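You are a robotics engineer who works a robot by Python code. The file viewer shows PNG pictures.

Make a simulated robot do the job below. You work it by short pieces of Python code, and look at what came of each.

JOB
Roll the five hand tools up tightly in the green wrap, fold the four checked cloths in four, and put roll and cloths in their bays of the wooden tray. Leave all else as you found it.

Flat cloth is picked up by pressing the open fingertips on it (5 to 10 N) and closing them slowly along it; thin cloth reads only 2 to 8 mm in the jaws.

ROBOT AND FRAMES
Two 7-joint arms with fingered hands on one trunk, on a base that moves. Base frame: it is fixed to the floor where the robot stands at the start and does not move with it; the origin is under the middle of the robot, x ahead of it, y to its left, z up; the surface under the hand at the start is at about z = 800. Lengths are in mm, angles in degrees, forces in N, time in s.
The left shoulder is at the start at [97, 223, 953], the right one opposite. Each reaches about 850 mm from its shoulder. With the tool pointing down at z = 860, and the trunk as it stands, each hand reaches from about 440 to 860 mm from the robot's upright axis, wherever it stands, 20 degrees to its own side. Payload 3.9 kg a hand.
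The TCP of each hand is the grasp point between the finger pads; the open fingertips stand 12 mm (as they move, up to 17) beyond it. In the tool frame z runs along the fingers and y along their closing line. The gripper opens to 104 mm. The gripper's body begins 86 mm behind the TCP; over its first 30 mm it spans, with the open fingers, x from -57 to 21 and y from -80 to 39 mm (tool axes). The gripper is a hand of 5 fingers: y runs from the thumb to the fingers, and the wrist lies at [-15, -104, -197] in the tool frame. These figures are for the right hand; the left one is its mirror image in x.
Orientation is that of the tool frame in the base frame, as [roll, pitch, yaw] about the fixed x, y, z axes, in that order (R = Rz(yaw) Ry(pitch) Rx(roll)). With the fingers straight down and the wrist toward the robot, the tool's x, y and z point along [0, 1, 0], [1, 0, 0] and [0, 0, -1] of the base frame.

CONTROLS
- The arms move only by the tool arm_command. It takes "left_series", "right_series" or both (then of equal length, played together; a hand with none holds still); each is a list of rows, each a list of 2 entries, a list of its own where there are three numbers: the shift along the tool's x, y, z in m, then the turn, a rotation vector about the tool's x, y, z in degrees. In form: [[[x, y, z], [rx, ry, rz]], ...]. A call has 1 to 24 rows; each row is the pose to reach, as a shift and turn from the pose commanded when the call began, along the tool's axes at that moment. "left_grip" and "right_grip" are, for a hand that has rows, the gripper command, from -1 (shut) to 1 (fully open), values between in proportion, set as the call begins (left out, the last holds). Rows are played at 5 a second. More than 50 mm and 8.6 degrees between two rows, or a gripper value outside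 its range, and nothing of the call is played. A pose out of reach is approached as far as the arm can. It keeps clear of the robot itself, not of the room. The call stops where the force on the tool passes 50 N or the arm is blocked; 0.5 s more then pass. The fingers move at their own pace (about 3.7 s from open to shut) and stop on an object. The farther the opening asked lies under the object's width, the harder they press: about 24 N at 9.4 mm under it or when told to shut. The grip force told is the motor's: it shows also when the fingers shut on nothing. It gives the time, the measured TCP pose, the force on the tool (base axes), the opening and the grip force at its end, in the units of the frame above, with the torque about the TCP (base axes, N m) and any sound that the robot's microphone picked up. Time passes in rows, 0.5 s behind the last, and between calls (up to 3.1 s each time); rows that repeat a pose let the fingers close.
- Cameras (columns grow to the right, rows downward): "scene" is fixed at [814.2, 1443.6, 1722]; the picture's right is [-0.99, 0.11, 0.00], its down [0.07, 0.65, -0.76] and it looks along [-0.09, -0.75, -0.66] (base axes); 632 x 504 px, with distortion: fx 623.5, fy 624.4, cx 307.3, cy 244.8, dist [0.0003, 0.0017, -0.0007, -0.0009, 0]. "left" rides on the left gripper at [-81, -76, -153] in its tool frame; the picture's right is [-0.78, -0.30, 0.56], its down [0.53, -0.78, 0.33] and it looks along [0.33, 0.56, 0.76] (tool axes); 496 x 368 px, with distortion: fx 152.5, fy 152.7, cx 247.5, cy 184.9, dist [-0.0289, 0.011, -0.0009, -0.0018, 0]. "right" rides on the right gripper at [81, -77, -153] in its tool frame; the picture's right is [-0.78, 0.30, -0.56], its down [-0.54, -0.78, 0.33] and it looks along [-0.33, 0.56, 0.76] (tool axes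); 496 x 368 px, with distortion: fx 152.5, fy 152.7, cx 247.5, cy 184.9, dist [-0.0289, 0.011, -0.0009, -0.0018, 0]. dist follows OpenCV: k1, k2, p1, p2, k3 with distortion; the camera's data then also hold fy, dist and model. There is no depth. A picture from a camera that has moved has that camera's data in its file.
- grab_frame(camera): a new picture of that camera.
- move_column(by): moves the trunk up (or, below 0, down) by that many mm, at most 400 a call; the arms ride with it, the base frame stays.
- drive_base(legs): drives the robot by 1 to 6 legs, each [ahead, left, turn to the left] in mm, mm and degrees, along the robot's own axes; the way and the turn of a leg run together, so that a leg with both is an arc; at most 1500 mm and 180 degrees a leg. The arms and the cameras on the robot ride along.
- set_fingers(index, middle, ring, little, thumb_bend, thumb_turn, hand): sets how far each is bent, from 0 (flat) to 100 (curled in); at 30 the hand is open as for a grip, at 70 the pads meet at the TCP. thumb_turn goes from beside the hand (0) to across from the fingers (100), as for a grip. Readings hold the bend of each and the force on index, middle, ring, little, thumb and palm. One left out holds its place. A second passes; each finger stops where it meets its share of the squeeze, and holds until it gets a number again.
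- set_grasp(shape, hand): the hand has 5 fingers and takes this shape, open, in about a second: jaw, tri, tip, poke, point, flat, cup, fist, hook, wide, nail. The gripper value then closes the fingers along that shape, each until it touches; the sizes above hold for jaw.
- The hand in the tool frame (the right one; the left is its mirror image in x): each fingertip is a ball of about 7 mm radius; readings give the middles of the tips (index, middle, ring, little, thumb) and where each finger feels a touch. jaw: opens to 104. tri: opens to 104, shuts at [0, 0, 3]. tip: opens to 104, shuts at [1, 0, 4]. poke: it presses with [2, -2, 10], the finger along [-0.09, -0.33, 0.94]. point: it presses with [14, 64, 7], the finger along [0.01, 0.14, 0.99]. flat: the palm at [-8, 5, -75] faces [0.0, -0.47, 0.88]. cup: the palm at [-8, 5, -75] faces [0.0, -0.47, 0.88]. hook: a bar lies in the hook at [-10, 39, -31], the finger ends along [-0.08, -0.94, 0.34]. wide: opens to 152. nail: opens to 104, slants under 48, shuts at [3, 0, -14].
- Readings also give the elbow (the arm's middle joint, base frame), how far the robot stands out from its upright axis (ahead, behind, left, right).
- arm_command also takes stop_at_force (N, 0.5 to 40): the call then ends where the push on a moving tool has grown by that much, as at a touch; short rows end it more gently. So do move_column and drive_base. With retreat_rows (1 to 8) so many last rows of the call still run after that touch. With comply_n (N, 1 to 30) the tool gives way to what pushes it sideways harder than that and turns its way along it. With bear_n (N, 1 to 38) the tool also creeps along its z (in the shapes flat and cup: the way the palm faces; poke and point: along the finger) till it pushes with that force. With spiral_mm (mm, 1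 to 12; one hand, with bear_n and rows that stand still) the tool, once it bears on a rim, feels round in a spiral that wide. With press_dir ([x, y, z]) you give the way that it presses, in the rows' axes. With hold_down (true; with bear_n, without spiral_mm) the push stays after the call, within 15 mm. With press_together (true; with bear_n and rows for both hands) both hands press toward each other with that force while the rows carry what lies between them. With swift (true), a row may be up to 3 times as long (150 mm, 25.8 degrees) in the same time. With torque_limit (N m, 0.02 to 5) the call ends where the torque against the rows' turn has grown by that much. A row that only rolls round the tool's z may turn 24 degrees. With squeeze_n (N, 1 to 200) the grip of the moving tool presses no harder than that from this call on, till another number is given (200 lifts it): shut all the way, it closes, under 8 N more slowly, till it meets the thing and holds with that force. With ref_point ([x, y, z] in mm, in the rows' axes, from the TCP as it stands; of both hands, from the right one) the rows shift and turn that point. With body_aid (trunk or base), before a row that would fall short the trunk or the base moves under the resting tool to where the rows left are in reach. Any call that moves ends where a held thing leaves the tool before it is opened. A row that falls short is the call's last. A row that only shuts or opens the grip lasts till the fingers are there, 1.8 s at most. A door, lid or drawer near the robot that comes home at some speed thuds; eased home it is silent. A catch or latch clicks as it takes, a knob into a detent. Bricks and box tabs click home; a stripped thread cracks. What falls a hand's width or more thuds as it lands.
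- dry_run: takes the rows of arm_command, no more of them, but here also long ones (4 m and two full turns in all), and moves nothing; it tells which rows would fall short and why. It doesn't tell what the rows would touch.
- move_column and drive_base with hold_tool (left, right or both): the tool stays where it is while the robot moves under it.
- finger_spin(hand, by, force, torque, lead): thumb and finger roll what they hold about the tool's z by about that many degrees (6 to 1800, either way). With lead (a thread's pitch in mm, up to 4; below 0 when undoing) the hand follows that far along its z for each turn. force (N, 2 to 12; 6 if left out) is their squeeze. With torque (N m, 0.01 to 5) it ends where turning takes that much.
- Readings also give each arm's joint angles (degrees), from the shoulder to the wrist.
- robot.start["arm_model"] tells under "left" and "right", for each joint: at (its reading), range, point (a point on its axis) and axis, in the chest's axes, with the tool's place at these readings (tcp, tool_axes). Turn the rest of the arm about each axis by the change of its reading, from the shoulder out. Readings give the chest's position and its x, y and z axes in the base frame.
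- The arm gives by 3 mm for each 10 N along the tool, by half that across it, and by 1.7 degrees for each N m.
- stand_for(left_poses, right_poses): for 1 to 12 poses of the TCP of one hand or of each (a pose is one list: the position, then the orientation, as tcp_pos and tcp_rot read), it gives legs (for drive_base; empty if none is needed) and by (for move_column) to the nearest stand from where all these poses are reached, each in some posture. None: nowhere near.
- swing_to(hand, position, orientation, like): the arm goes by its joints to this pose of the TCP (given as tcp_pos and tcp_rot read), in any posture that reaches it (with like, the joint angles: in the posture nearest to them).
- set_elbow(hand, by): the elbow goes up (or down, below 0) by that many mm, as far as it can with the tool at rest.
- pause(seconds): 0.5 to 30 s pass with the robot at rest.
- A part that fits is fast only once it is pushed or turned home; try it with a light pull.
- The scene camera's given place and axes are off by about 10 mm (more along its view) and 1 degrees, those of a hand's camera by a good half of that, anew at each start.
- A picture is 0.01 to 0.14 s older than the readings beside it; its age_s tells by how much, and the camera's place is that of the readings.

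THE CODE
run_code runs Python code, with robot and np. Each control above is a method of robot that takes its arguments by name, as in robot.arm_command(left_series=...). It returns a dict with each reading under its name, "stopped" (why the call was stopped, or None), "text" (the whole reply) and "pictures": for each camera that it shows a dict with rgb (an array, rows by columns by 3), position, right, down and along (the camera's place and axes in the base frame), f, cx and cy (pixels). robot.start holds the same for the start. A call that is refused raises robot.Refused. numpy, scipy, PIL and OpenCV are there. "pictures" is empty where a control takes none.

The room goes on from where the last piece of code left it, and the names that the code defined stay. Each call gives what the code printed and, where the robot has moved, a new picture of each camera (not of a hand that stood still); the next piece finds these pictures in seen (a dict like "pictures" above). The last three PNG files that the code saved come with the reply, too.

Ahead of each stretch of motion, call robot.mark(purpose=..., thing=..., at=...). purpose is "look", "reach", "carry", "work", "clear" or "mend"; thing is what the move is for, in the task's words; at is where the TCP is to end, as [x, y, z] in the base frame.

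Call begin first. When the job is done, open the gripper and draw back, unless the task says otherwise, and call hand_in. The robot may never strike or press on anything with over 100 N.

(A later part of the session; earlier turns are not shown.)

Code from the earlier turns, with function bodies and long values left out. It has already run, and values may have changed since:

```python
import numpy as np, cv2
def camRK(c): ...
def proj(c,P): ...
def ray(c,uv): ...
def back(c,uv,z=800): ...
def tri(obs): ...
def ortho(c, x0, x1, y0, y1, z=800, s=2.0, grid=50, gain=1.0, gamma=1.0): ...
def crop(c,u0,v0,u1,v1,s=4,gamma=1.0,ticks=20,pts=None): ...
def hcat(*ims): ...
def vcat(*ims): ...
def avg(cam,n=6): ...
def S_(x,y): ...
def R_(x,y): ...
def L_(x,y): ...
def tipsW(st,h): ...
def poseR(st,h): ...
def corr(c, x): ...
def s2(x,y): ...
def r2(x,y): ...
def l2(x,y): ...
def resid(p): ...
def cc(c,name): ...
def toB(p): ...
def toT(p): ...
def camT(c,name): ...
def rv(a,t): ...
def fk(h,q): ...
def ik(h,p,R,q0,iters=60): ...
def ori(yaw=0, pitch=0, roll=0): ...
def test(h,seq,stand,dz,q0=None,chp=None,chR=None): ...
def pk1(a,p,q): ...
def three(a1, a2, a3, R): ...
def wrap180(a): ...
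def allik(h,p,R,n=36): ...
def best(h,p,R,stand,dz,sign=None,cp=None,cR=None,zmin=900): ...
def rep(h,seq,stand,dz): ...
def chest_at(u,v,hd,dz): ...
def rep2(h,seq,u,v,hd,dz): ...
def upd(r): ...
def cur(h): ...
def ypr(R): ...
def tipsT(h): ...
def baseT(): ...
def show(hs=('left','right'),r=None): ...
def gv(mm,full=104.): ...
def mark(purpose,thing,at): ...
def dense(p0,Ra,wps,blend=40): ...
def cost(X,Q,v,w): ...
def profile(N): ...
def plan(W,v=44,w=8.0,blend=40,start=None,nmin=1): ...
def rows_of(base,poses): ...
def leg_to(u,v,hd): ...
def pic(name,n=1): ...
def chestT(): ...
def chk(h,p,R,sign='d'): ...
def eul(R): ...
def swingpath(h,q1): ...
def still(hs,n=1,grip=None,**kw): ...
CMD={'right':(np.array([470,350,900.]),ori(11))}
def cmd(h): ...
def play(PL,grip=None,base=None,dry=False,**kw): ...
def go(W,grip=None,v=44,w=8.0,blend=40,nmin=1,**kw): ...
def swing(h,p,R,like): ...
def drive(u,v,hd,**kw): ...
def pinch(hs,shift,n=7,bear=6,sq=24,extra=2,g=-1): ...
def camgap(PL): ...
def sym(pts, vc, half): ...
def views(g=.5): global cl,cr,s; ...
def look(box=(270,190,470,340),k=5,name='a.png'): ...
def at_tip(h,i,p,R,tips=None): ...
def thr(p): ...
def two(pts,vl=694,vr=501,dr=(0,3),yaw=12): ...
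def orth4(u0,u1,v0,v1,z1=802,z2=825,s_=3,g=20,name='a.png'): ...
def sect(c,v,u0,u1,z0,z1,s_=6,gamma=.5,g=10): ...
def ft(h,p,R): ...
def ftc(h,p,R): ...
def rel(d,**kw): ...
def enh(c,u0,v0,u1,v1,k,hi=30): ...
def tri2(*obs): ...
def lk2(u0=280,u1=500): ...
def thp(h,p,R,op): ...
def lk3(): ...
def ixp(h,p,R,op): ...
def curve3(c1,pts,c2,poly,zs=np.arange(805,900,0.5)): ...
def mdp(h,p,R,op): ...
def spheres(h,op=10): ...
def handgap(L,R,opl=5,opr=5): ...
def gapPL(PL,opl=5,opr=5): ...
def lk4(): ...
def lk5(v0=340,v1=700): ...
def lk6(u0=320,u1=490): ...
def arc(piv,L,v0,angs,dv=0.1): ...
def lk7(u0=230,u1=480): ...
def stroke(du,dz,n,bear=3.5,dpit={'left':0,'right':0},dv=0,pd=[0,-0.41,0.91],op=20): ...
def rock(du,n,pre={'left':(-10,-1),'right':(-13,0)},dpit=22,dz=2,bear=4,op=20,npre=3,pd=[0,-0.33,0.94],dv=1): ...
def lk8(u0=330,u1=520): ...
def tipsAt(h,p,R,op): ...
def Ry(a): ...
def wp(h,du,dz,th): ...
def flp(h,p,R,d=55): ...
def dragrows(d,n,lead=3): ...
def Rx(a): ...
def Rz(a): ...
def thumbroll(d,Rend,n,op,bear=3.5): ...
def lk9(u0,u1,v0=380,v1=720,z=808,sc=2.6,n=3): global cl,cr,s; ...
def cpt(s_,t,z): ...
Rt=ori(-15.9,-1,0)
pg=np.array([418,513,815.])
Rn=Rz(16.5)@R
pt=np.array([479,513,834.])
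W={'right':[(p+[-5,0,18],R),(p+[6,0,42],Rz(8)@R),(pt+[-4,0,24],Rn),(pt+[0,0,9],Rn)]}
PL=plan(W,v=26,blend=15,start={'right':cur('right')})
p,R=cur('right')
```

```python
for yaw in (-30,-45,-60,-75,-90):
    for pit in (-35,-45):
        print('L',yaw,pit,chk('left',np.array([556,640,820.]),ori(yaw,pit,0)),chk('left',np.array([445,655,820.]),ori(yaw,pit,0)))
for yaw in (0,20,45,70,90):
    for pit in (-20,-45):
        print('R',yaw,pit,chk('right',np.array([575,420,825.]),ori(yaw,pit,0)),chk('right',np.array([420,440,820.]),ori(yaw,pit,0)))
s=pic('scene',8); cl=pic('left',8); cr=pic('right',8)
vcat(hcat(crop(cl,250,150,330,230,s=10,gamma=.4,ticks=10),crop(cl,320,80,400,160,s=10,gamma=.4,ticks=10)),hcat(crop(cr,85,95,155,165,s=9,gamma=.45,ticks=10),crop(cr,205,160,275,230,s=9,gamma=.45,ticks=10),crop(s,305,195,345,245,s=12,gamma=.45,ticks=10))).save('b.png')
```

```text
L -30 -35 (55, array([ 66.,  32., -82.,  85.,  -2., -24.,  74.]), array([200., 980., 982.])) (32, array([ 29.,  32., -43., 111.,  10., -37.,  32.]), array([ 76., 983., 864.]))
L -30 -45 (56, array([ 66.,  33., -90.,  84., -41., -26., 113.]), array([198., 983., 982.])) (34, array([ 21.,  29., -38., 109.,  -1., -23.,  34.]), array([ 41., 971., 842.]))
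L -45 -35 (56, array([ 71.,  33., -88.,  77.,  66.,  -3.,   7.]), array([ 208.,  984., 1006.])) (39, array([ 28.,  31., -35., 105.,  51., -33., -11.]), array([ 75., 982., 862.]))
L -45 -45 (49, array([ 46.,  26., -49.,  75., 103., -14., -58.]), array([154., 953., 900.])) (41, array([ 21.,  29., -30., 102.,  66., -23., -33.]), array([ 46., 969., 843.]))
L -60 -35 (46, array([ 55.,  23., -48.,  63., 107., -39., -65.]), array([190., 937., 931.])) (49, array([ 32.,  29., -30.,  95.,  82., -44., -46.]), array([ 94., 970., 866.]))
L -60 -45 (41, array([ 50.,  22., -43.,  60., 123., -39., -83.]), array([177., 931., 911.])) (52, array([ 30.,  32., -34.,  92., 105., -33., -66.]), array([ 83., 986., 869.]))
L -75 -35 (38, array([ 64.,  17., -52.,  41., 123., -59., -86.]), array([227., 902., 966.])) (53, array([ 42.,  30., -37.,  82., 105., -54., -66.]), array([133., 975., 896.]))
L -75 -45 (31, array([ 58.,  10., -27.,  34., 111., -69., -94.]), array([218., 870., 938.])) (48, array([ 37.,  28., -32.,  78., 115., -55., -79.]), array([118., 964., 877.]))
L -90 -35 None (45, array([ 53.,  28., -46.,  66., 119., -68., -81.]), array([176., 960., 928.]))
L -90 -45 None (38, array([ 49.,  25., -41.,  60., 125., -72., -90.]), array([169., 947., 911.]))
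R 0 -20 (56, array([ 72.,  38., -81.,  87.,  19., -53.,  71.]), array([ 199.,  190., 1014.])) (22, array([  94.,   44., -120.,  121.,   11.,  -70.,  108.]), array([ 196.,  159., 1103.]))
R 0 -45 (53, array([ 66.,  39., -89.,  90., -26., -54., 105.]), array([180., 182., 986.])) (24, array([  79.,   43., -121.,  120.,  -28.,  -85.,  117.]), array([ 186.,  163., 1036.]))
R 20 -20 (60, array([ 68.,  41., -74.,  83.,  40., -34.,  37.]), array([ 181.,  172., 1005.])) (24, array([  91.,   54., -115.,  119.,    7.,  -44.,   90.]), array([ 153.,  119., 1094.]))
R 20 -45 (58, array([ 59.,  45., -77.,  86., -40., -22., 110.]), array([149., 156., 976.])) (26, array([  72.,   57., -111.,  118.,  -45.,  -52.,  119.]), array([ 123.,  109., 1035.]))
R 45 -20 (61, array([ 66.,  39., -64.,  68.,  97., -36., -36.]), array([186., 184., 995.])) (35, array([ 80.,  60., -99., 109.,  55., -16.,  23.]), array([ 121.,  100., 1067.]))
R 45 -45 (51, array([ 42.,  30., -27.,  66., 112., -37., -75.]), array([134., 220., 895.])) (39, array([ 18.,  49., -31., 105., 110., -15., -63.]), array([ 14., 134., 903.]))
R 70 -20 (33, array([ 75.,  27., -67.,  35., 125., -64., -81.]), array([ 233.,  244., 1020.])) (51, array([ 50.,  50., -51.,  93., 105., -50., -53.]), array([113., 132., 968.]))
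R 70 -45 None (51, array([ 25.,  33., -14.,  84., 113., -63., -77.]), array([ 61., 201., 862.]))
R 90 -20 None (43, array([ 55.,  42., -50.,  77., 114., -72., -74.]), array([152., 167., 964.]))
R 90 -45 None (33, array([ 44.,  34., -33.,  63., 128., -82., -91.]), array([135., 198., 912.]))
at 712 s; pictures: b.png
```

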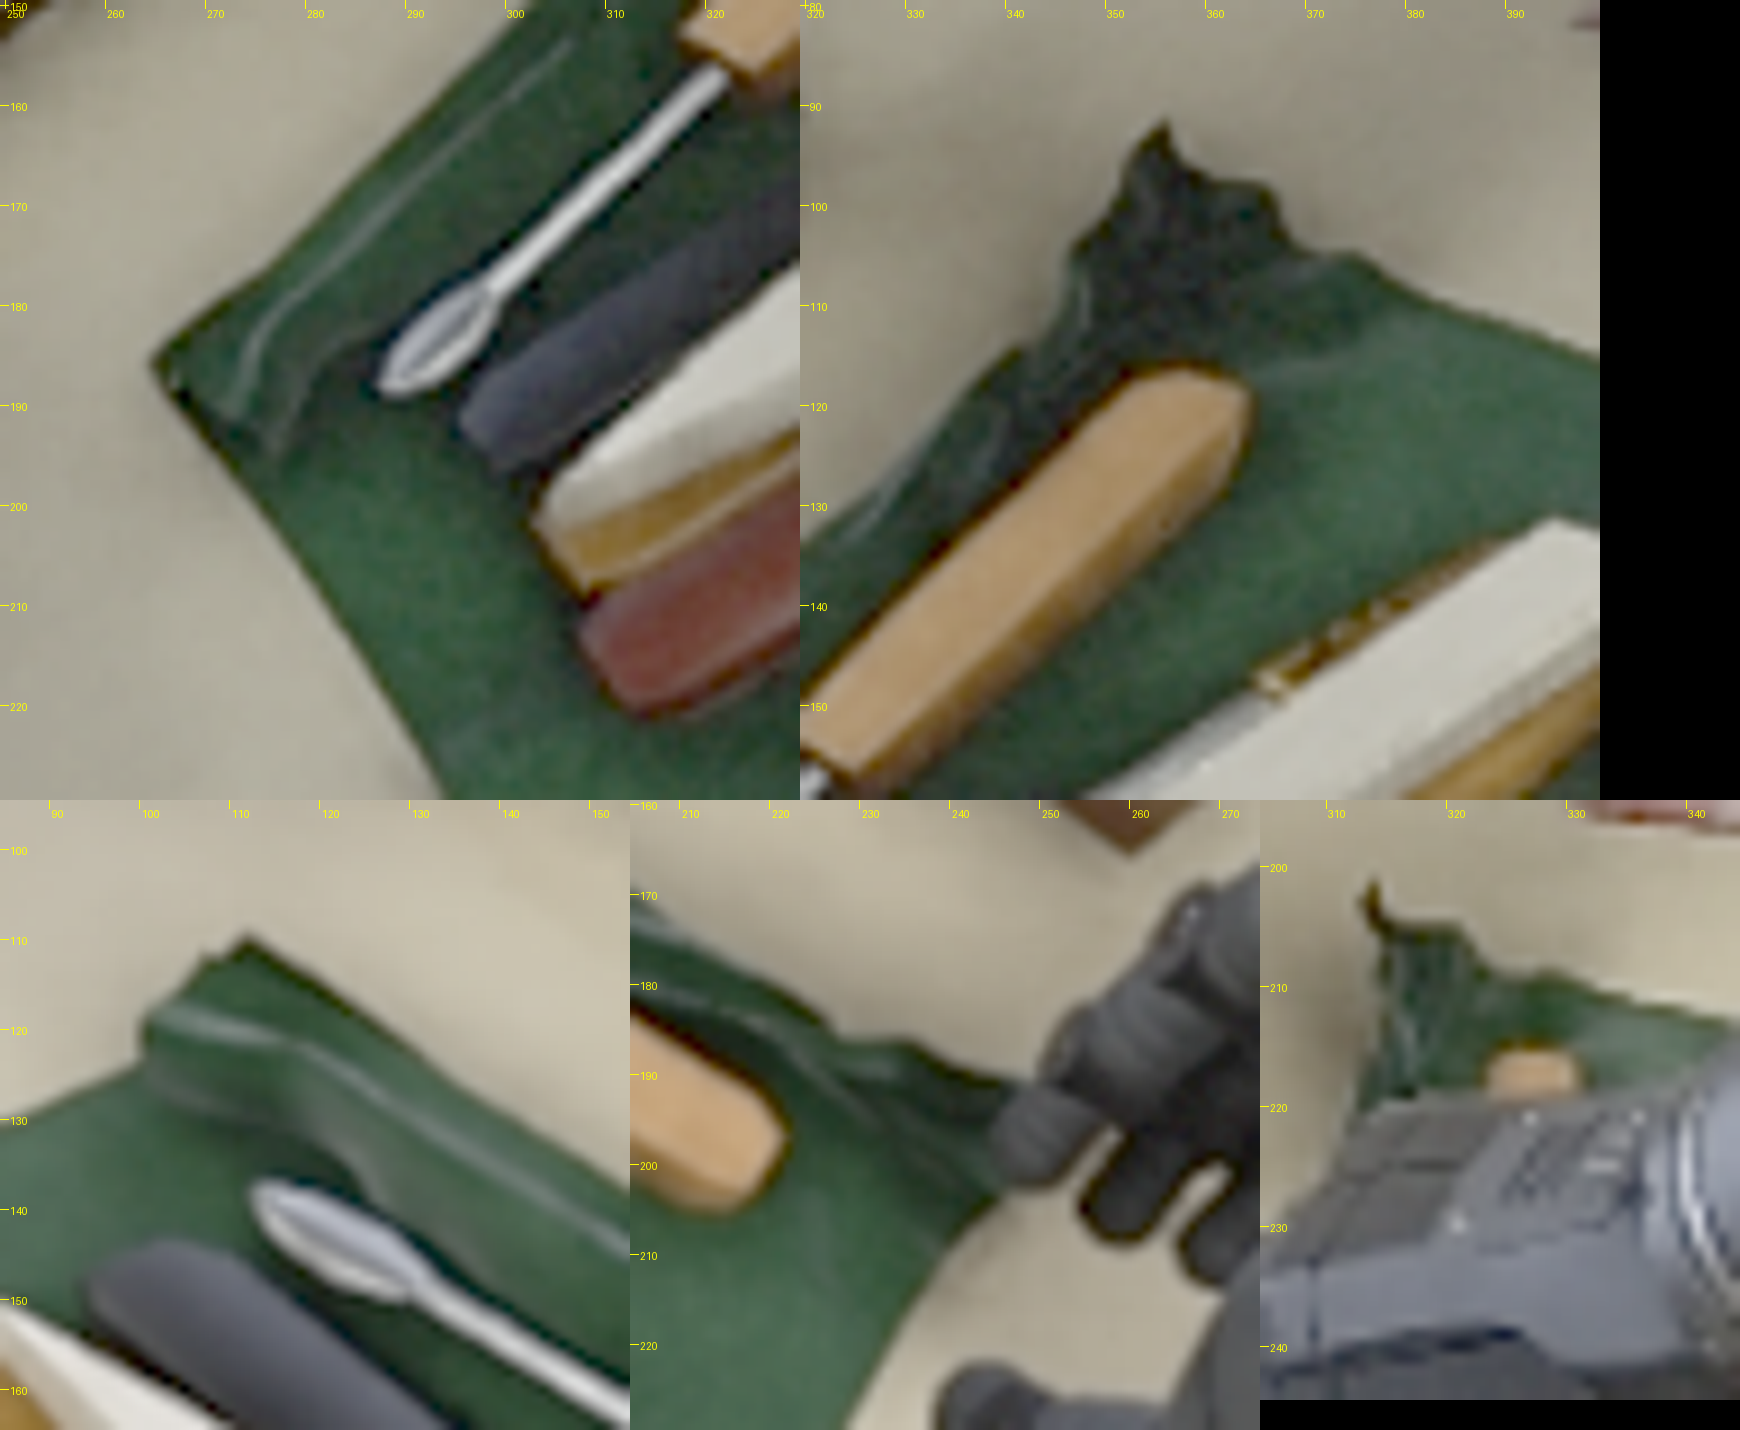

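```python
print('corner R',tri2((cl,355.7,91.7),(s,313.8,201)))
print('R side pt',tri2((cl,365.5,98.2),(s,320.5,205)))
print('R side pt2',tri2((cl,375,105),(s,328.5,208.8)))
print('R edge',tri2((cl,346.5,104),(cr,234,186)))
print('L top',tri2((cl,264.5,185.5),(cr,111.8,109.5)))
print('L mid',tri2((cl,272,191),(cr,101,119)))
print('L low',tri2((cl,277,195),(cr,100.5,124)))
print('L edge',tri2((cl,284,183.5),(cr,118,130.5)))
hcat(sect(s,650,500,610,795,860,s_=8),sect(s,412,500,610,795,860,s_=8)).save('b.png')
```

```text
corner R (array([588.2, 410.9, 824.2]), [0.3, 0.3])
R side pt (array([572.2, 405.5, 811. ]), [0.1, 0.1])
R side pt2 (array([551.1, 409.6, 806.1]), [0.2, 0.2])
R edge (array([576.5, 444.4, 826.7]), [1.6, 1.6])
L top (array([567.3, 648. , 819. ]), [0.1, 0.1])
L mid (array([547.6, 644.5, 817.8]), [1.0, 1.0])
L low (array([541.6, 642.7, 811.2]), [1.4, 1.4])
L edge (array([545.9, 620.6, 816.8]), [0.7, 0.7])
at 712 s; pictures: b.png
```

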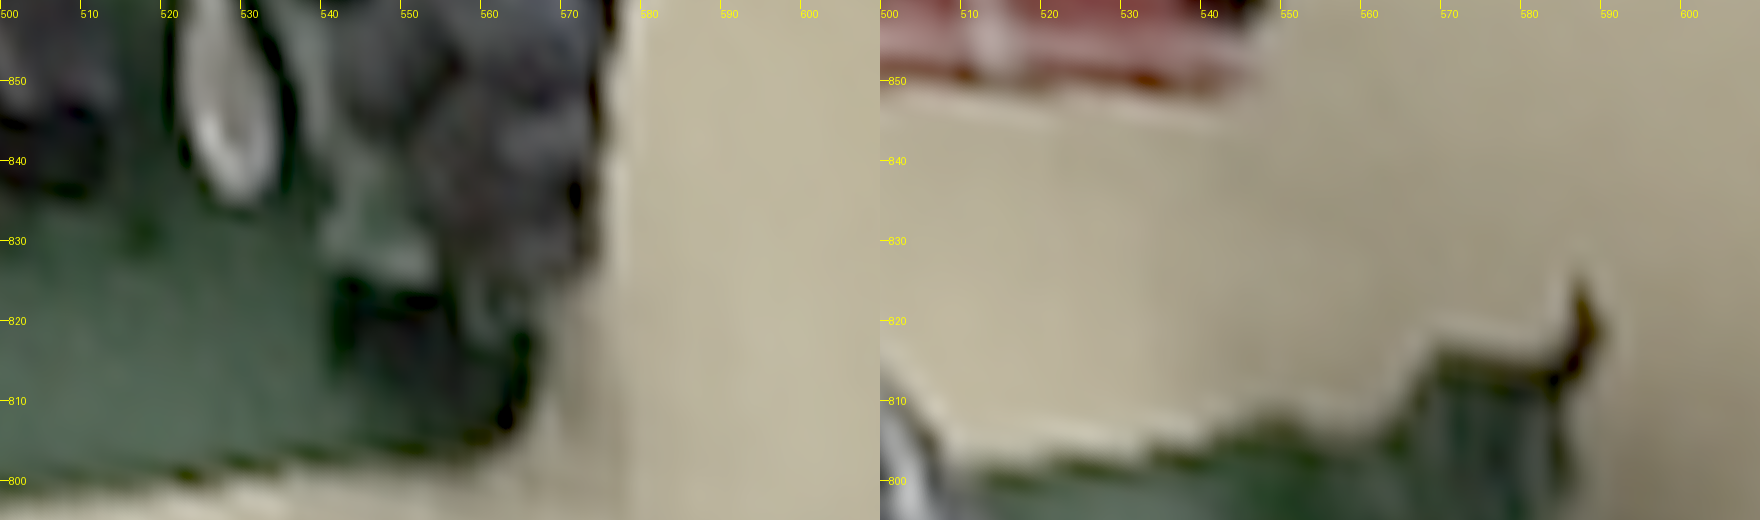

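```python
RL=ori(-68,-45,0); RR=ori(5,-8,5)
pL,_=thp('left',(553,690,822),RL,30)
pR,_=thp('right',(567,426,842),RR,30)
W={'left':[(np.array([530,715,875.]),ori(-55,-12,-4)),(pL,RL)],'right':[(pR+[-10,0,16],RR),(pR,RR)]}
PL=plan(W,start={h:cmd(h) for h in W}); print(gapPL(PL,40,30)); r=play(PL,dry=True)
if 'every row is in reach' in r['text']:
    mark('reach','grip the far edge of the green wrap',pL)
    play(PL,grip={'left':gv(30),'right':gv(30)})
    s=pic('scene',8); cl=pic('left',8); cr=pic('right',8)
    a=proj(cl,np.array([[554,648,812.]]))[0]; b=proj(cr,np.array([[580,420,815.]]))[0]; print(a,b)
    vcat(hcat(crop(cl,int(a[0])-45,int(a[1])-40,int(a[0])+45,int(a[1])+40,s=10,gamma=.4,ticks=10),crop(cr,int(b[0])-45,int(b[1])-40,int(b[0])+45,int(b[1])+40,s=10,gamma=.45,ticks=10)),hcat(crop(s,285,195,385,295,s=8,gamma=.45,ticks=10))).save('b.png')
```

```text
(np.float64(144.0), 34, 34)
dry 11 every row is in reach
left fingertips at the last pose, as now bent (base frame): [[737.0, 442.0, 865.0], [754.0, 444.0, 865.0], [771.0, 447.0, 867.0], [785.0, 456.0, 877.0], [739.0, 497.0, 811.0]]
right fingertips at the last pose, as now bent (base frame): [[712.0, 226.0, 847.0], [709.0, 210.0, 846.0], [706.0, 194.0, 848.0], [701.0, 177.0, 859.0], [673.0, 229.0, 842.0]]
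left T [558.6 678.  840.6] ypr [-67.6 -45.2   0.4] F [-0.5  0.   0.8] gap 29.0 gf 0.0 ff [0.0, 0.0, 0.0, 0.0, 0.0, 0.0] q [ 50.  14. -18.  52. 102. -63. -82.]
right T [588.7 426.7 848.4] ypr [ 5.1 -8.2  5.2] F [-0.4 -0.7  0.1] gap 29.0 gf 0.0 ff [0.0, 0.0, 0.0, 0.0, 0.0, 0.0] q [  93.   35. -103.   77.   57.  -40.   58.]
[271.7 217.7] [238.3 230. ]
at 715 s; pictures: scene, right, left, b.png
```

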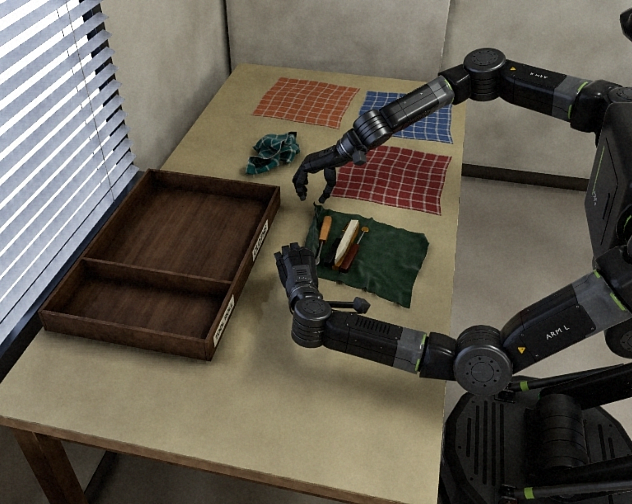

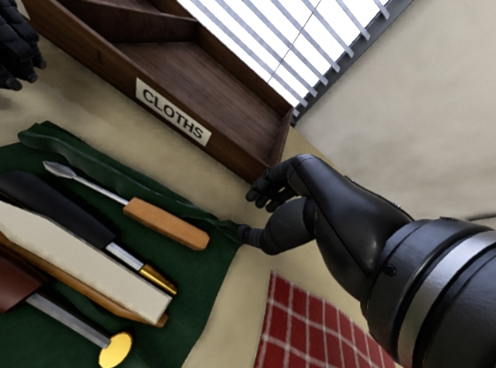

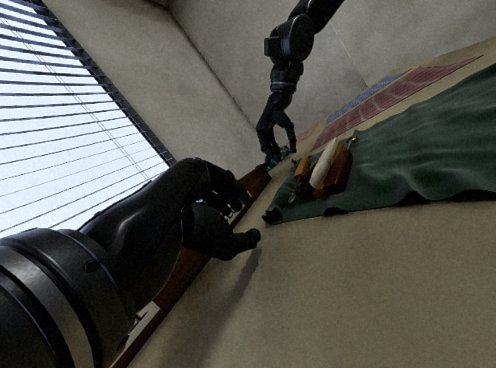

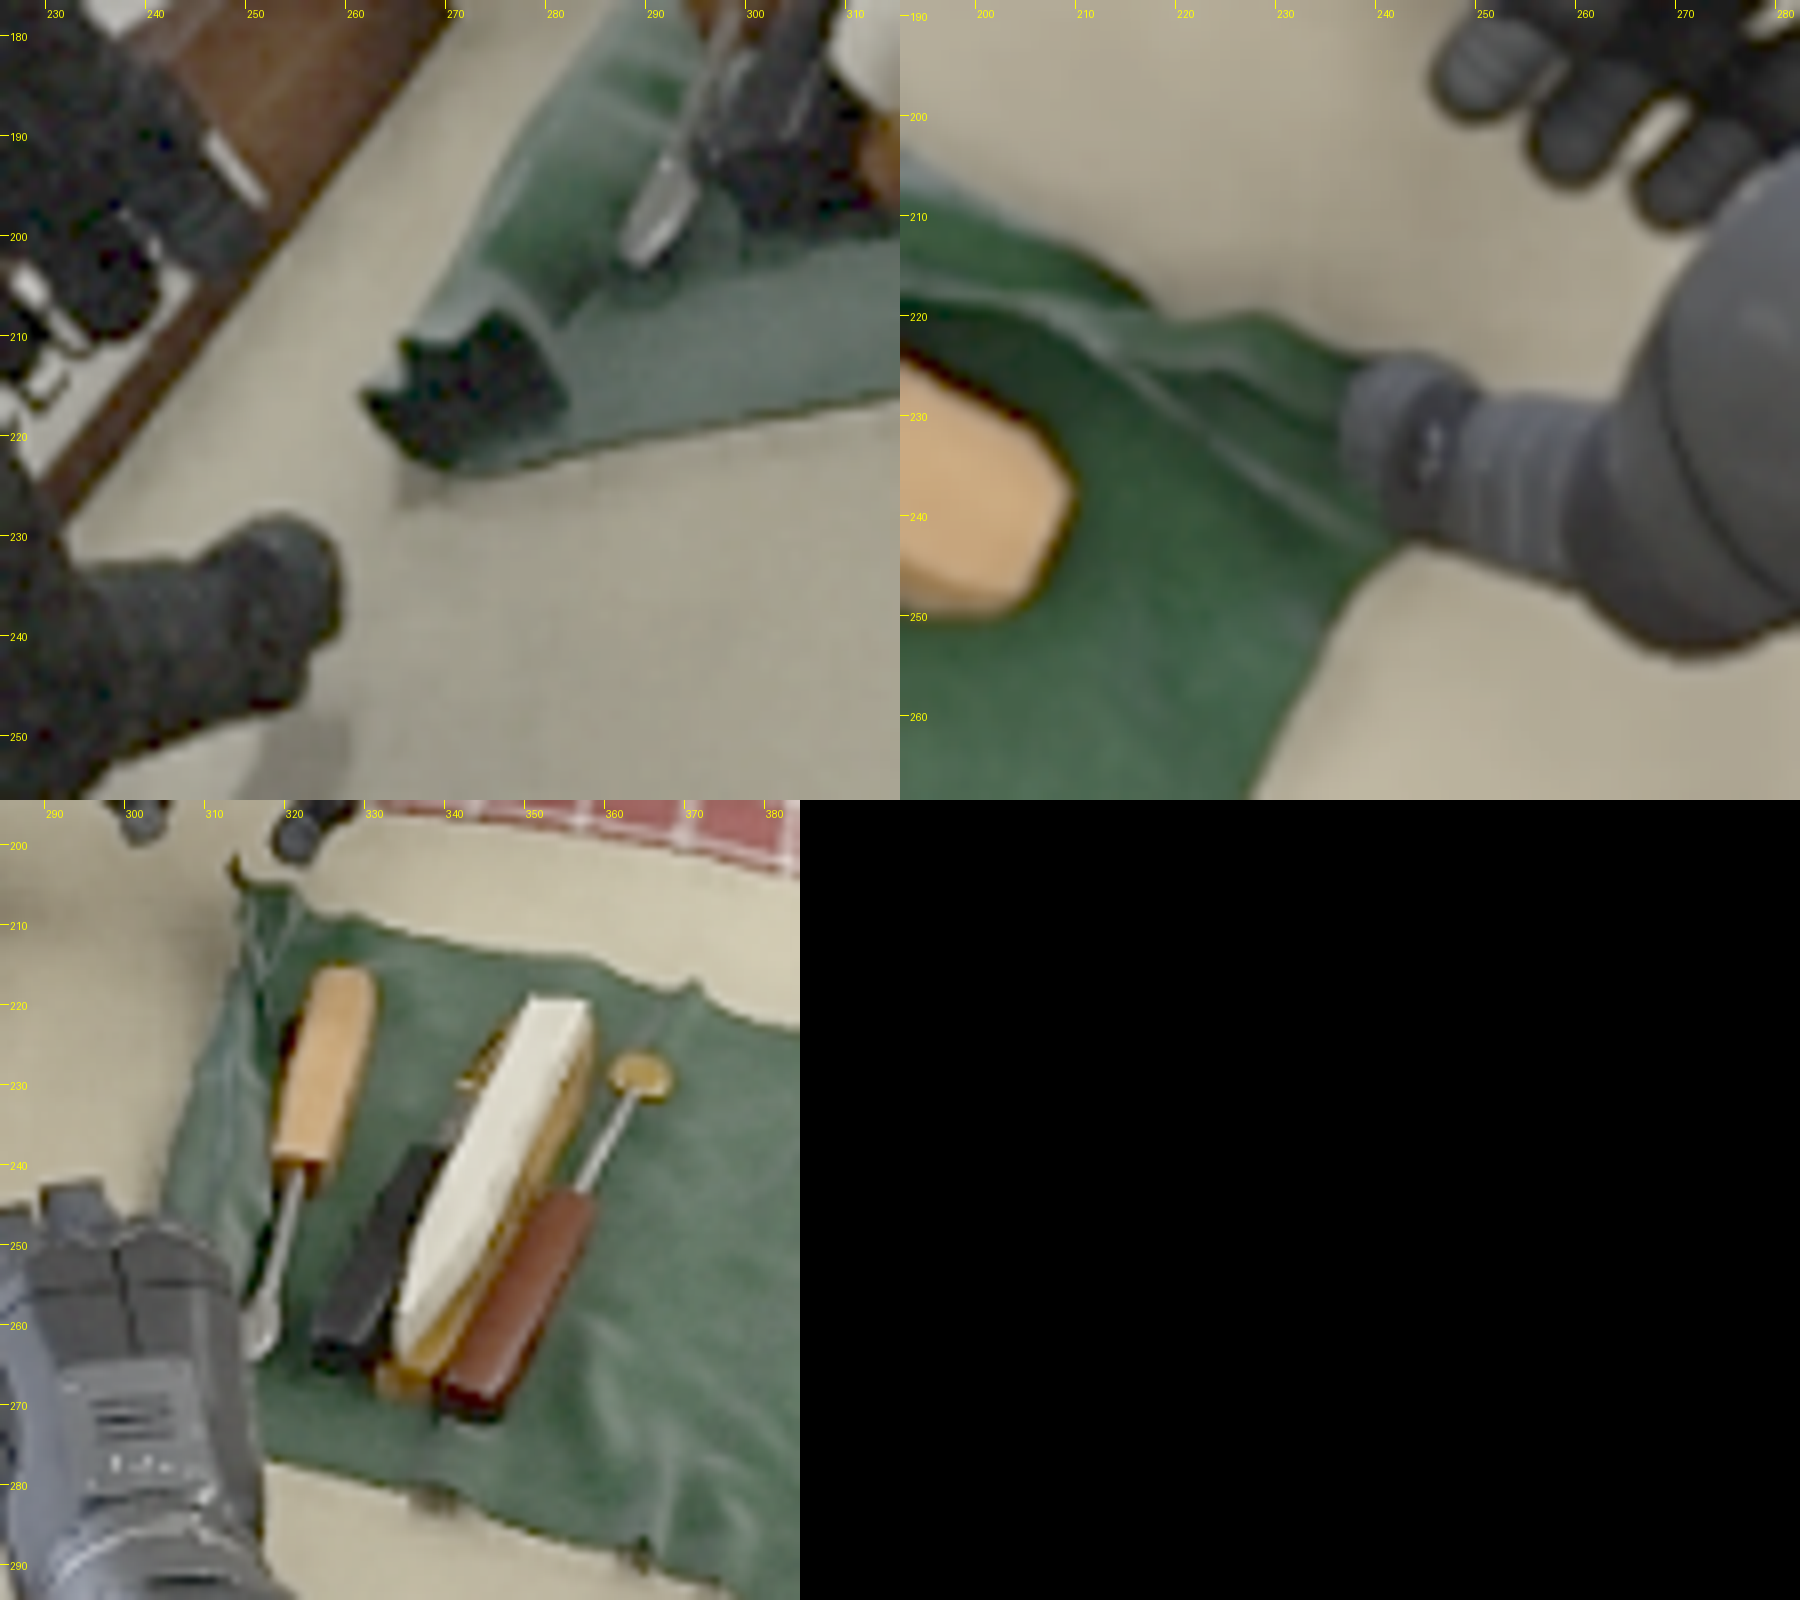

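```python
hcat(sect(cl,646,520,590,795,845,s_=12,gamma=.35),sect(cl,640,520,590,795,845,s_=12,gamma=.35)).save('b.png')
print(tipsT('left'),tipsT('right'))
```

```text
[[560.1 658.5 852.7]
 [576.6 665.2 853.2]
 [591.1 672.7 856.4]
 [601.3 686.5 866.2]
 [553.1 691.4 821.9]] [[611.  434.7 847.9]
 [612.4 418.5 846.9]
 [614.6 401.6 847.9]
 [615.  385.  859.9]
 [566.2 424.7 841.7]]
at 715 s; pictures: b.png
```

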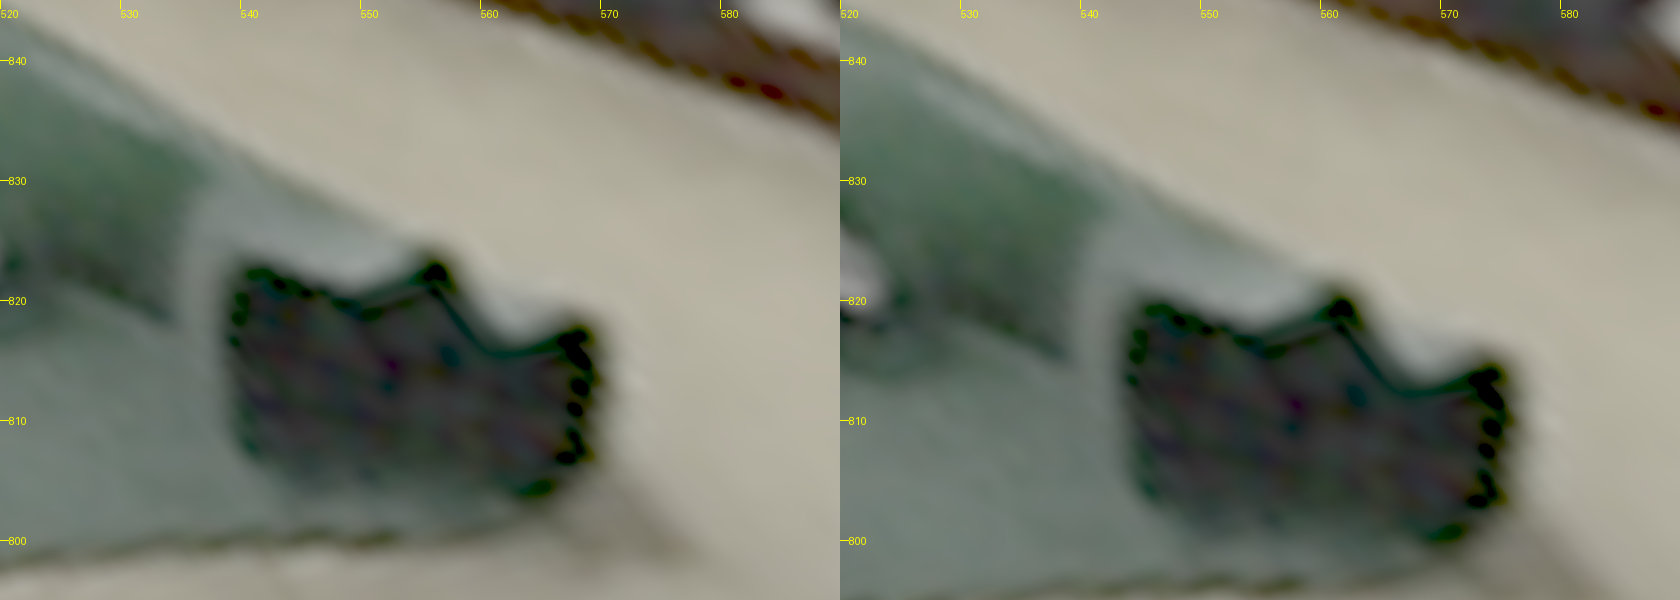

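```python
RL=ori(-68,-41,0); RR=ori(3,-1,1)
W={'left':[thp('left',(552,668,811.6),RL,29),thp('left',(552,632,811.6),RL,29)],'right':[thp('right',(566,425,826),RR,29),thp('right',(566,425,811.5),RR,29)]}
go(W,v=8,blend=6,stop_at_force=4)
print(tipsT('left'),tipsT('right'))
def two(PL_,PR_,w=45,sc=9):
    global cl,cr,s
    s=pic('scene',6); cl=pic('left',6); cr=pic('right',6)
    a=proj(cl,np.array([PL_],float))[0]; b=proj(cr,np.array([PR_],float))[0]
    c=proj(s,np.array([(np.array(PL_)+np.array(PR_))/2],float))[0]
    vcat(hcat(crop(cl,int(a[0])-w,int(a[1])-w,int(a[0])+w,int(a[1])+w,s=sc,gamma=.4,ticks=10),crop(cr,int(b[0])-w,int(b[1])-w,int(b[0])+w,int(b[1])+w,s=sc,gamma=.45,ticks=10)),hcat(crop(s,int(c[0])-60,int(c[1])-60,int(c[0])+100,int(c[1])+70,s=6,gamma=.45,ticks=10))).save('b.png')
two((554,640,815),(580,420,815))
```

```text
left T [558.1 619.1 829.2] ypr [-67.9 -41.5   0.4] F [-0.5  0.2  0.7] gap 29.0 gf 0.1 ff [0.1, 0.0, 0.0, 0.0, 0.1, 0.0] q [ 51.  10. -22.  53.  96. -58. -78.]
right T [588.7 425.3 817.5] ypr [ 3.  -1.1  1.2] F [ 0.3 -0.3  3.8] gap 29.4 gf 0.1 ff [0.0, 0.0, 0.0, 0.0, 0.0, 0.0] q [  91.   29. -104.   69.   63.  -45.   52.]
[[559.8 598.9 840.1]
 [576.3 605.4 840.5]
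 [590.9 612.7 843.9]
 [601.5 625.8 854.2]
 [552.2 633.6 811.5]] [[611.1 432.2 813.8]
 [611.8 416.  813.9]
 [613.4 399.1 816. ]
 [614.7 383.5 829.2]
 [566.5 424.  813.6]]
at 718 s; pictures: scene, right, left, b.png
```

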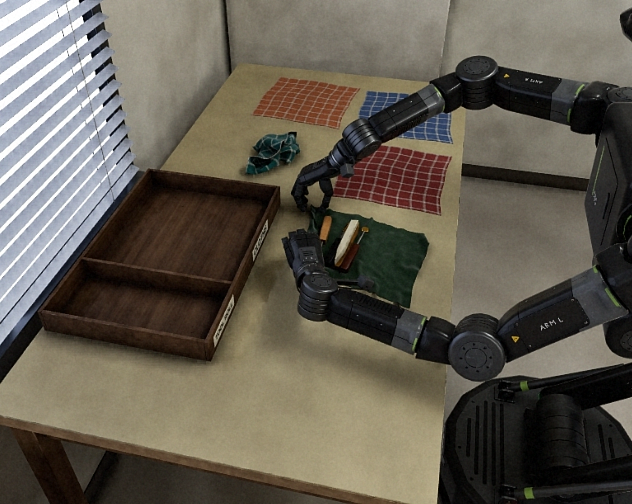

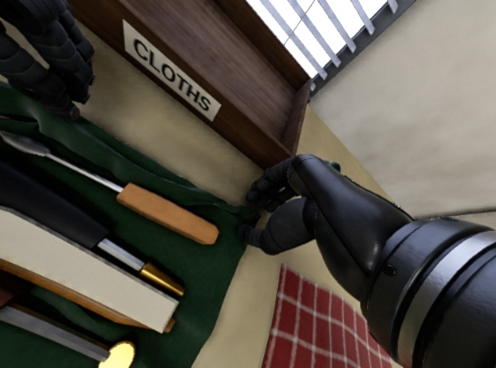

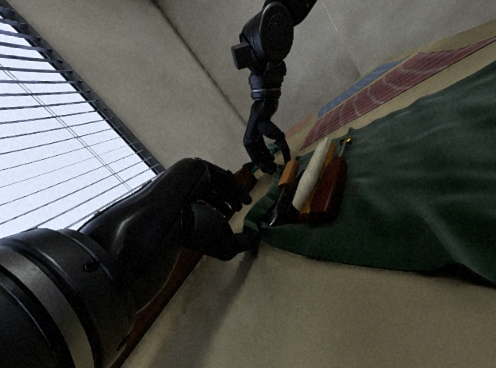

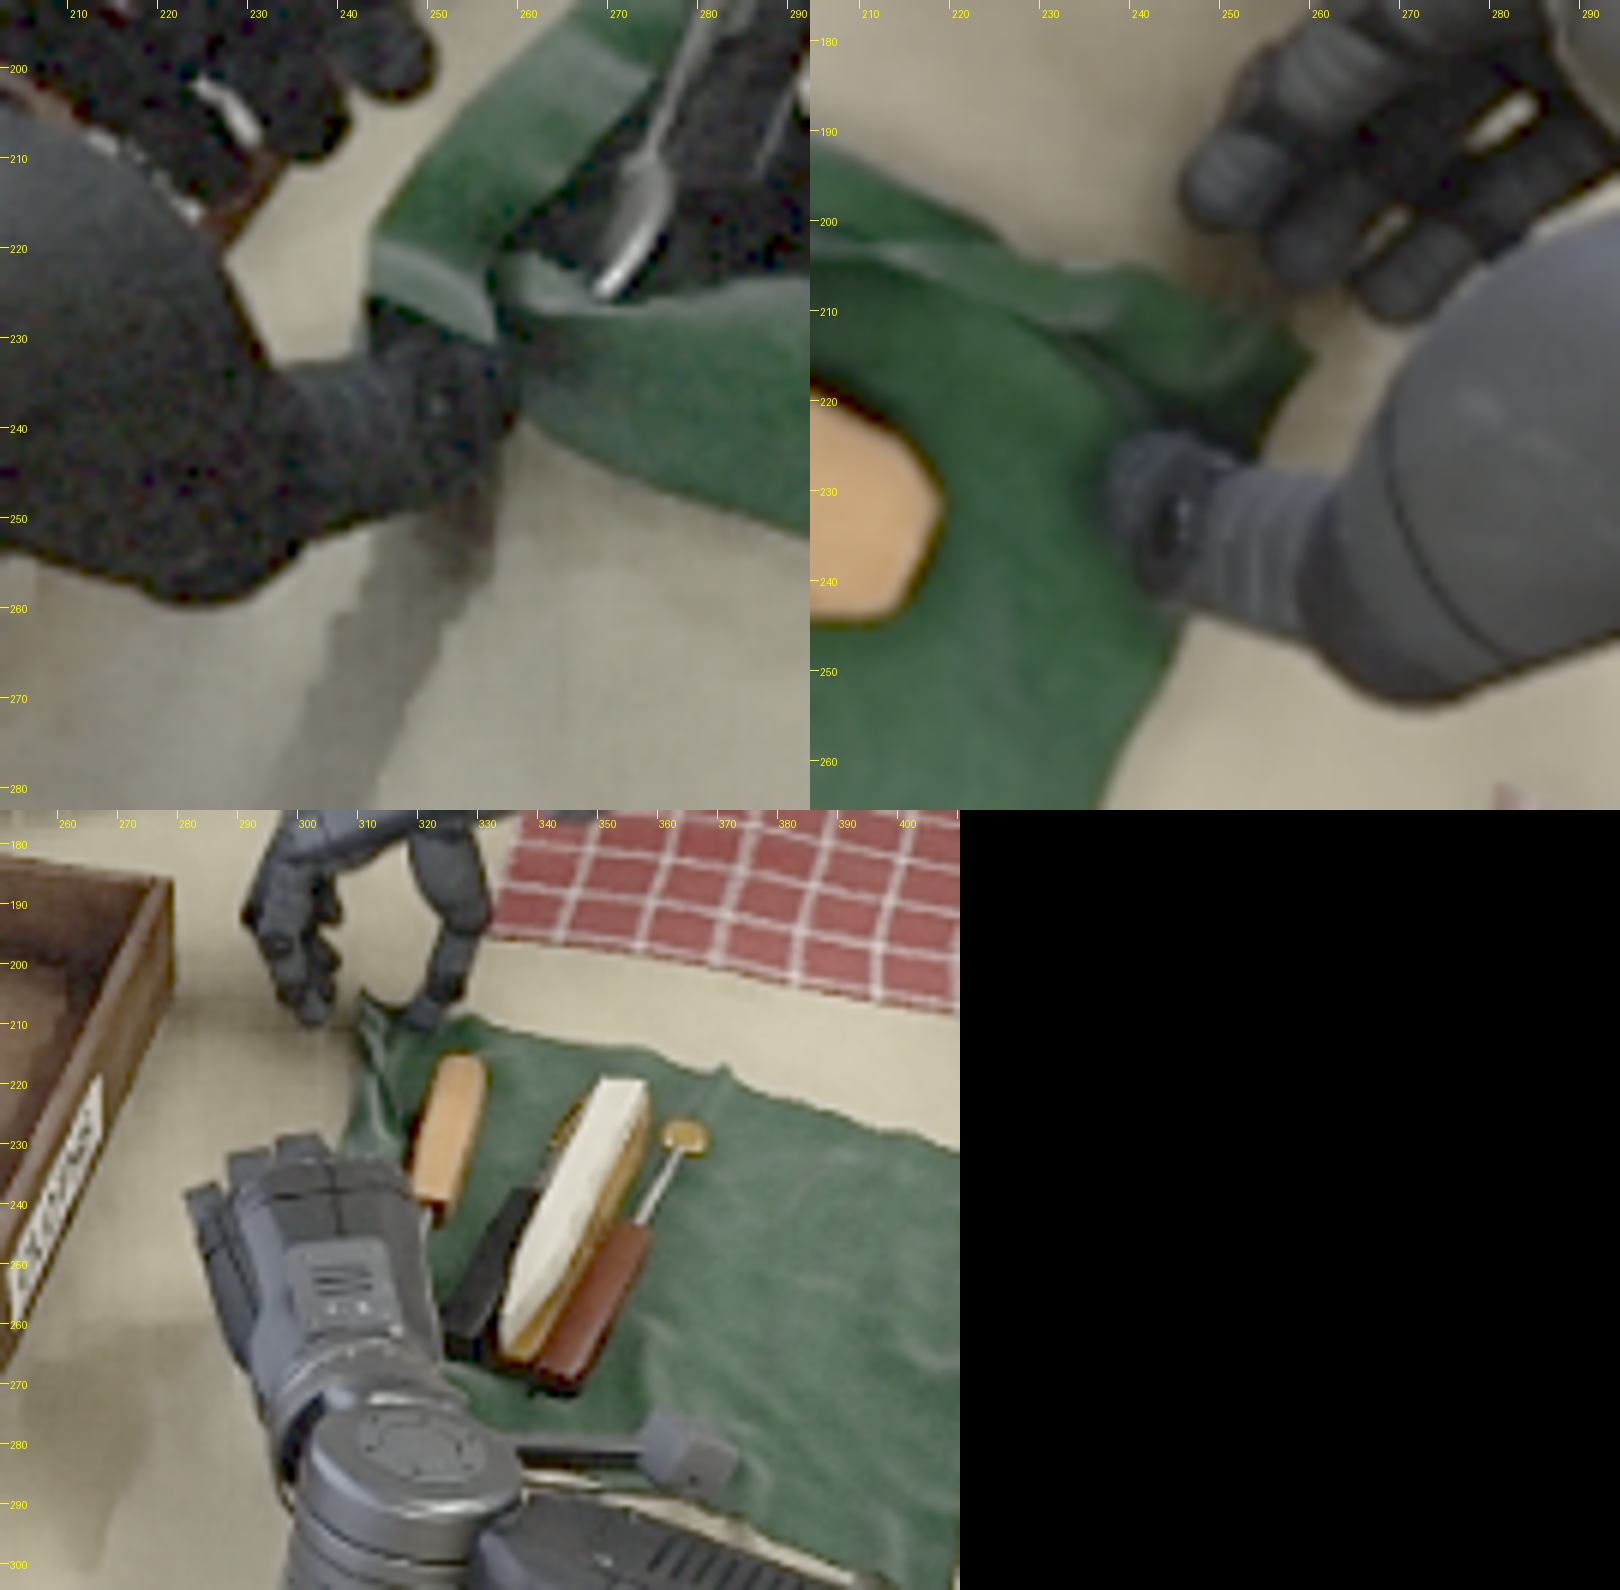

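```python
b=proj(cr,np.array([[552,633,815.]]))[0]; print(b)
vcat(hcat(crop(cl,225,185,295,255,s=12,gamma=.35,ticks=10),crop(cr,0,60,130,170,s=7,gamma=.4,ticks=10)),hcat(ortho(cr,480,620,380,680,z=815,s=4,gamma=.4,grid=20))).save('b.png')
print(robot.pause.__doc__ if hasattr(robot.pause,'__doc__') else '')
```

```text
[ -7.2 100.8]
None
at 718 s; pictures: b.png
```

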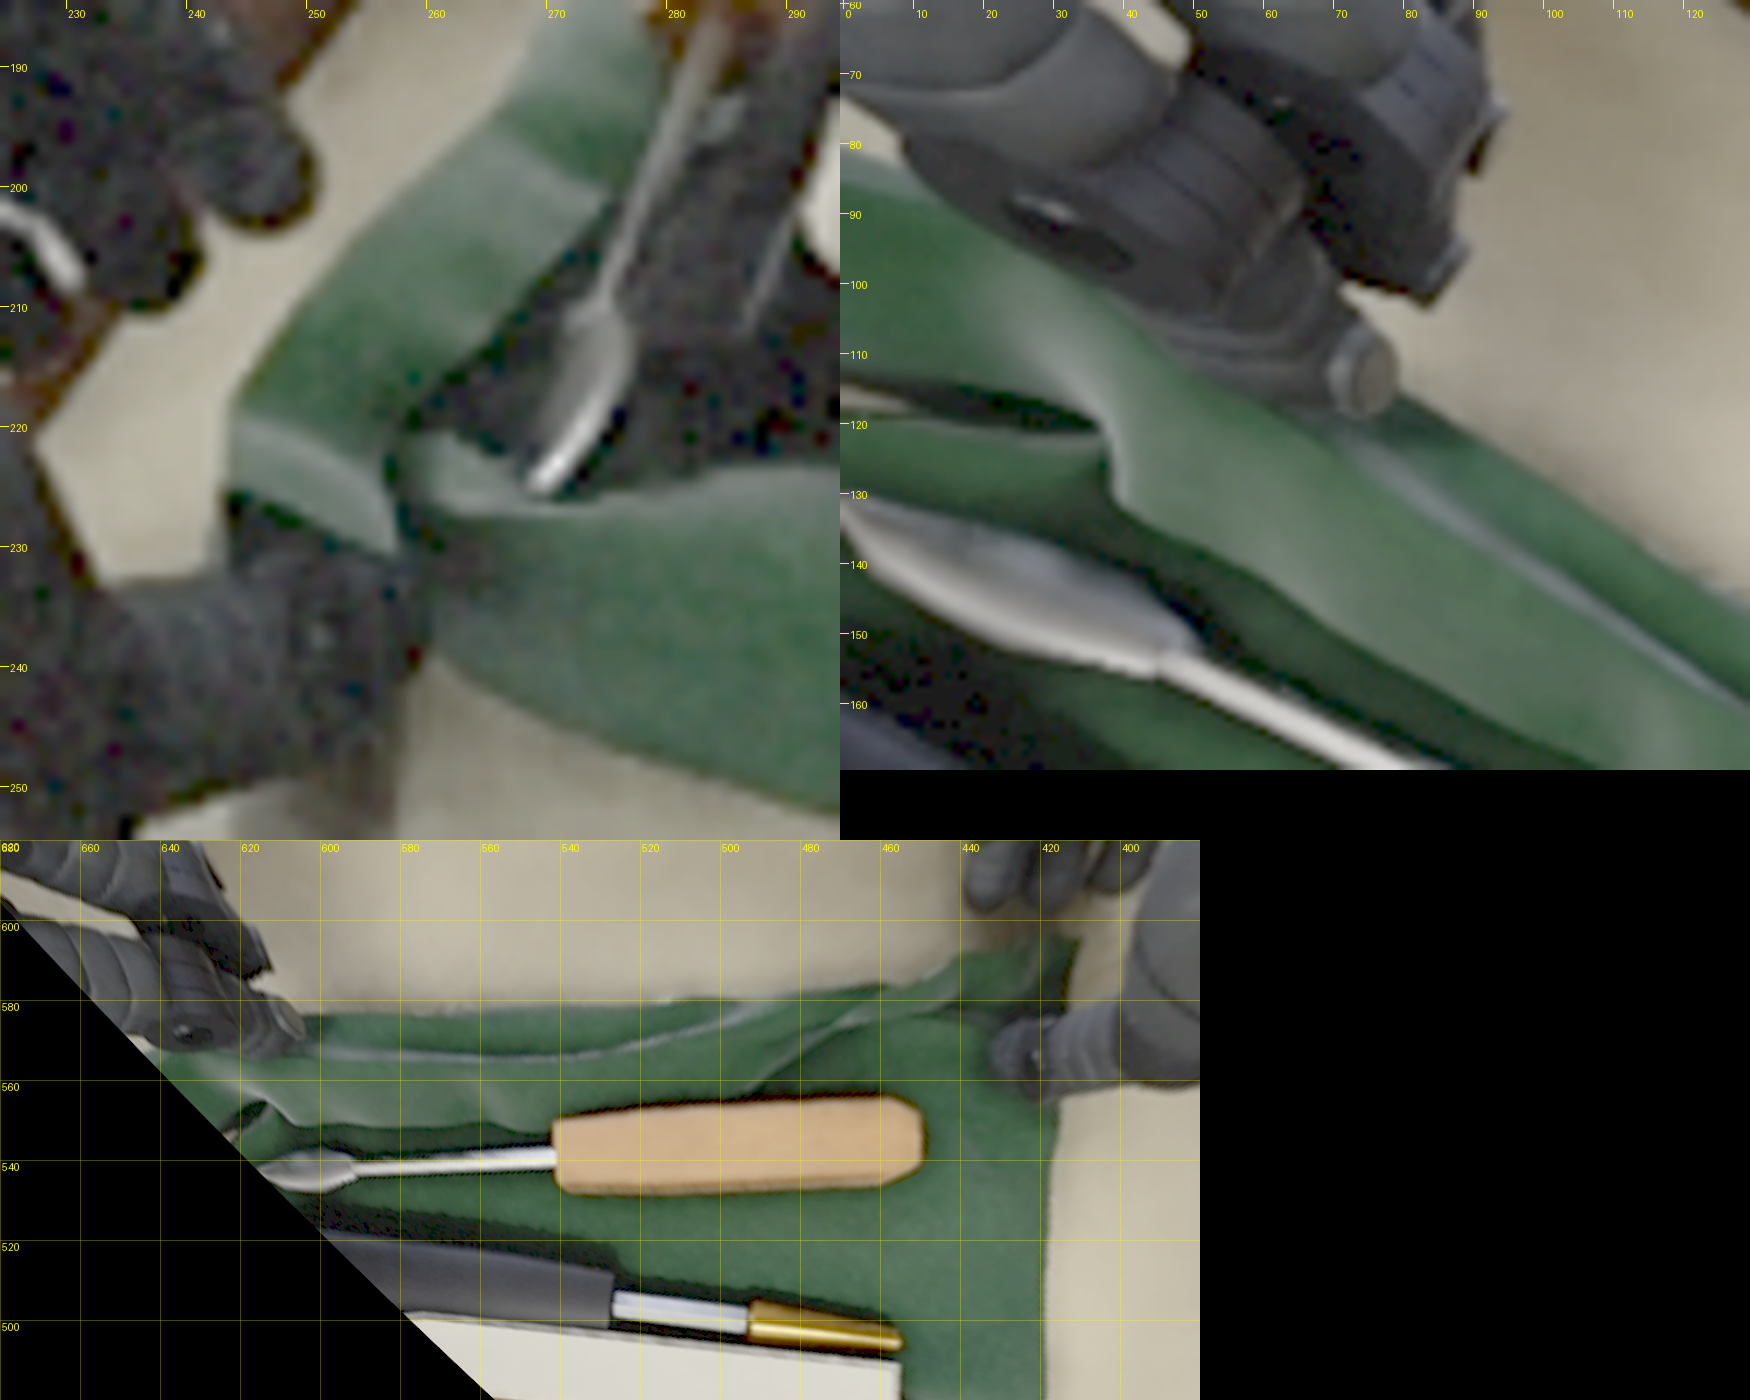

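```python
def atv(c,px,v):
    o=np.array(c['position'],float); q=np.asarray(back(c,px,700.)).ravel(); d=q-o
    return (o+d*(v-o[1])/d[1]).round(1)
print(cl['position'],proj(cl,tipsT('left')))
for px in ((243.3,225),(257,230.5),(257,222),(261,215.5),(275,201.5)):
    print(px,[atv(cl,px,v) for v in (620,630,640)])
print(tri2((cl,257,221),(cr,37,120)),tri2((cl,261,215.5),(cr,39,130)))
```

```text
[424.2 729.8 893.3] [[246.8 200. ]
 [236.1 206.5]
 [225.3 211.1]
 [210.4 213.9]
 [253.5 235.8]]
(243.3, 225) [array([571.5, 620. , 819.8]), array([558.1, 630. , 826.5]), array([544.7, 640. , 833.2])]
(257, 230.5) [array([558.1, 620. , 806.8]), array([545.9, 630. , 814.7]), array([533.7, 640. , 822.5])]
(257, 222) [array([548.1, 620. , 818.5]), array([536.8, 630. , 825.3]), array([525.5, 640. , 832.1])]
(261, 215.5) [array([536.2, 620. , 825.1]), array([526. , 630. , 831.3]), array([515.8, 640. , 837.6])]
(275, 201.5) [array([509. , 620. , 835.2]), array([501.3, 630. , 840.5]), array([493.6, 640. , 845.8])]
(array([554.8, 613.2, 815.3]), [0.2, 0.2]) (array([549.5, 606.4, 816.6]), [0.4, 0.4])
at 718 s; pictures: none, as the robot has not moved
```

```python
mark('work','pinch the far edge of the green wrap',cur('right')[0])
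pinch(['right'],-13,n=6,bear=3,sq=14,extra=1)
rel({'left':[0,0,4.5]},v=3)
print(tipsT('left'),tipsT('right'))
two((554,632,815),(580,420,815),w=40,sc=10)
```

```text
right T [575.2 425.5 813.1] ypr [ 3.  -1.2  1.3] F [-0.3 -0.2  4.4] gap 0.0 gf 14.1 ff [0.1, 0.0, 0.1, 0.0, 0.1, 0.1] q [  91.   31. -104.   73.   60.  -46.   56.]
[[4.5, 4.1, 4.2], [-11.8, 2.3, 3.9], [-27.1, -0.2, -0.4], [-42.4, 0.3, -12.7], [-1.7, -6.6, 4.1]]
left T [557.7 619.  833.7] ypr [-67.9 -41.5   0.4] F [-0.3 -0.1  0.7] gap 29.0 gf 0.0 ff [0.0, 0.1, 0.0, 0.0, 0.0, 0.0] q [ 51.  10. -23.  54.  96. -58. -77.]
[[559.4 598.8 844.6]
 [575.9 605.4 845. ]
 [590.5 612.7 848.4]
 [601.1 625.8 858.7]
 [551.8 633.6 816. ]] [[579.  428.6 809.3]
 [578.3 414.1 809. ]
 [576.5 398.6 812.9]
 [577.6 383.1 824.8]
 [568.9 423.8 808.8]]
at 721 s; pictures: scene, right, left, b.png
```

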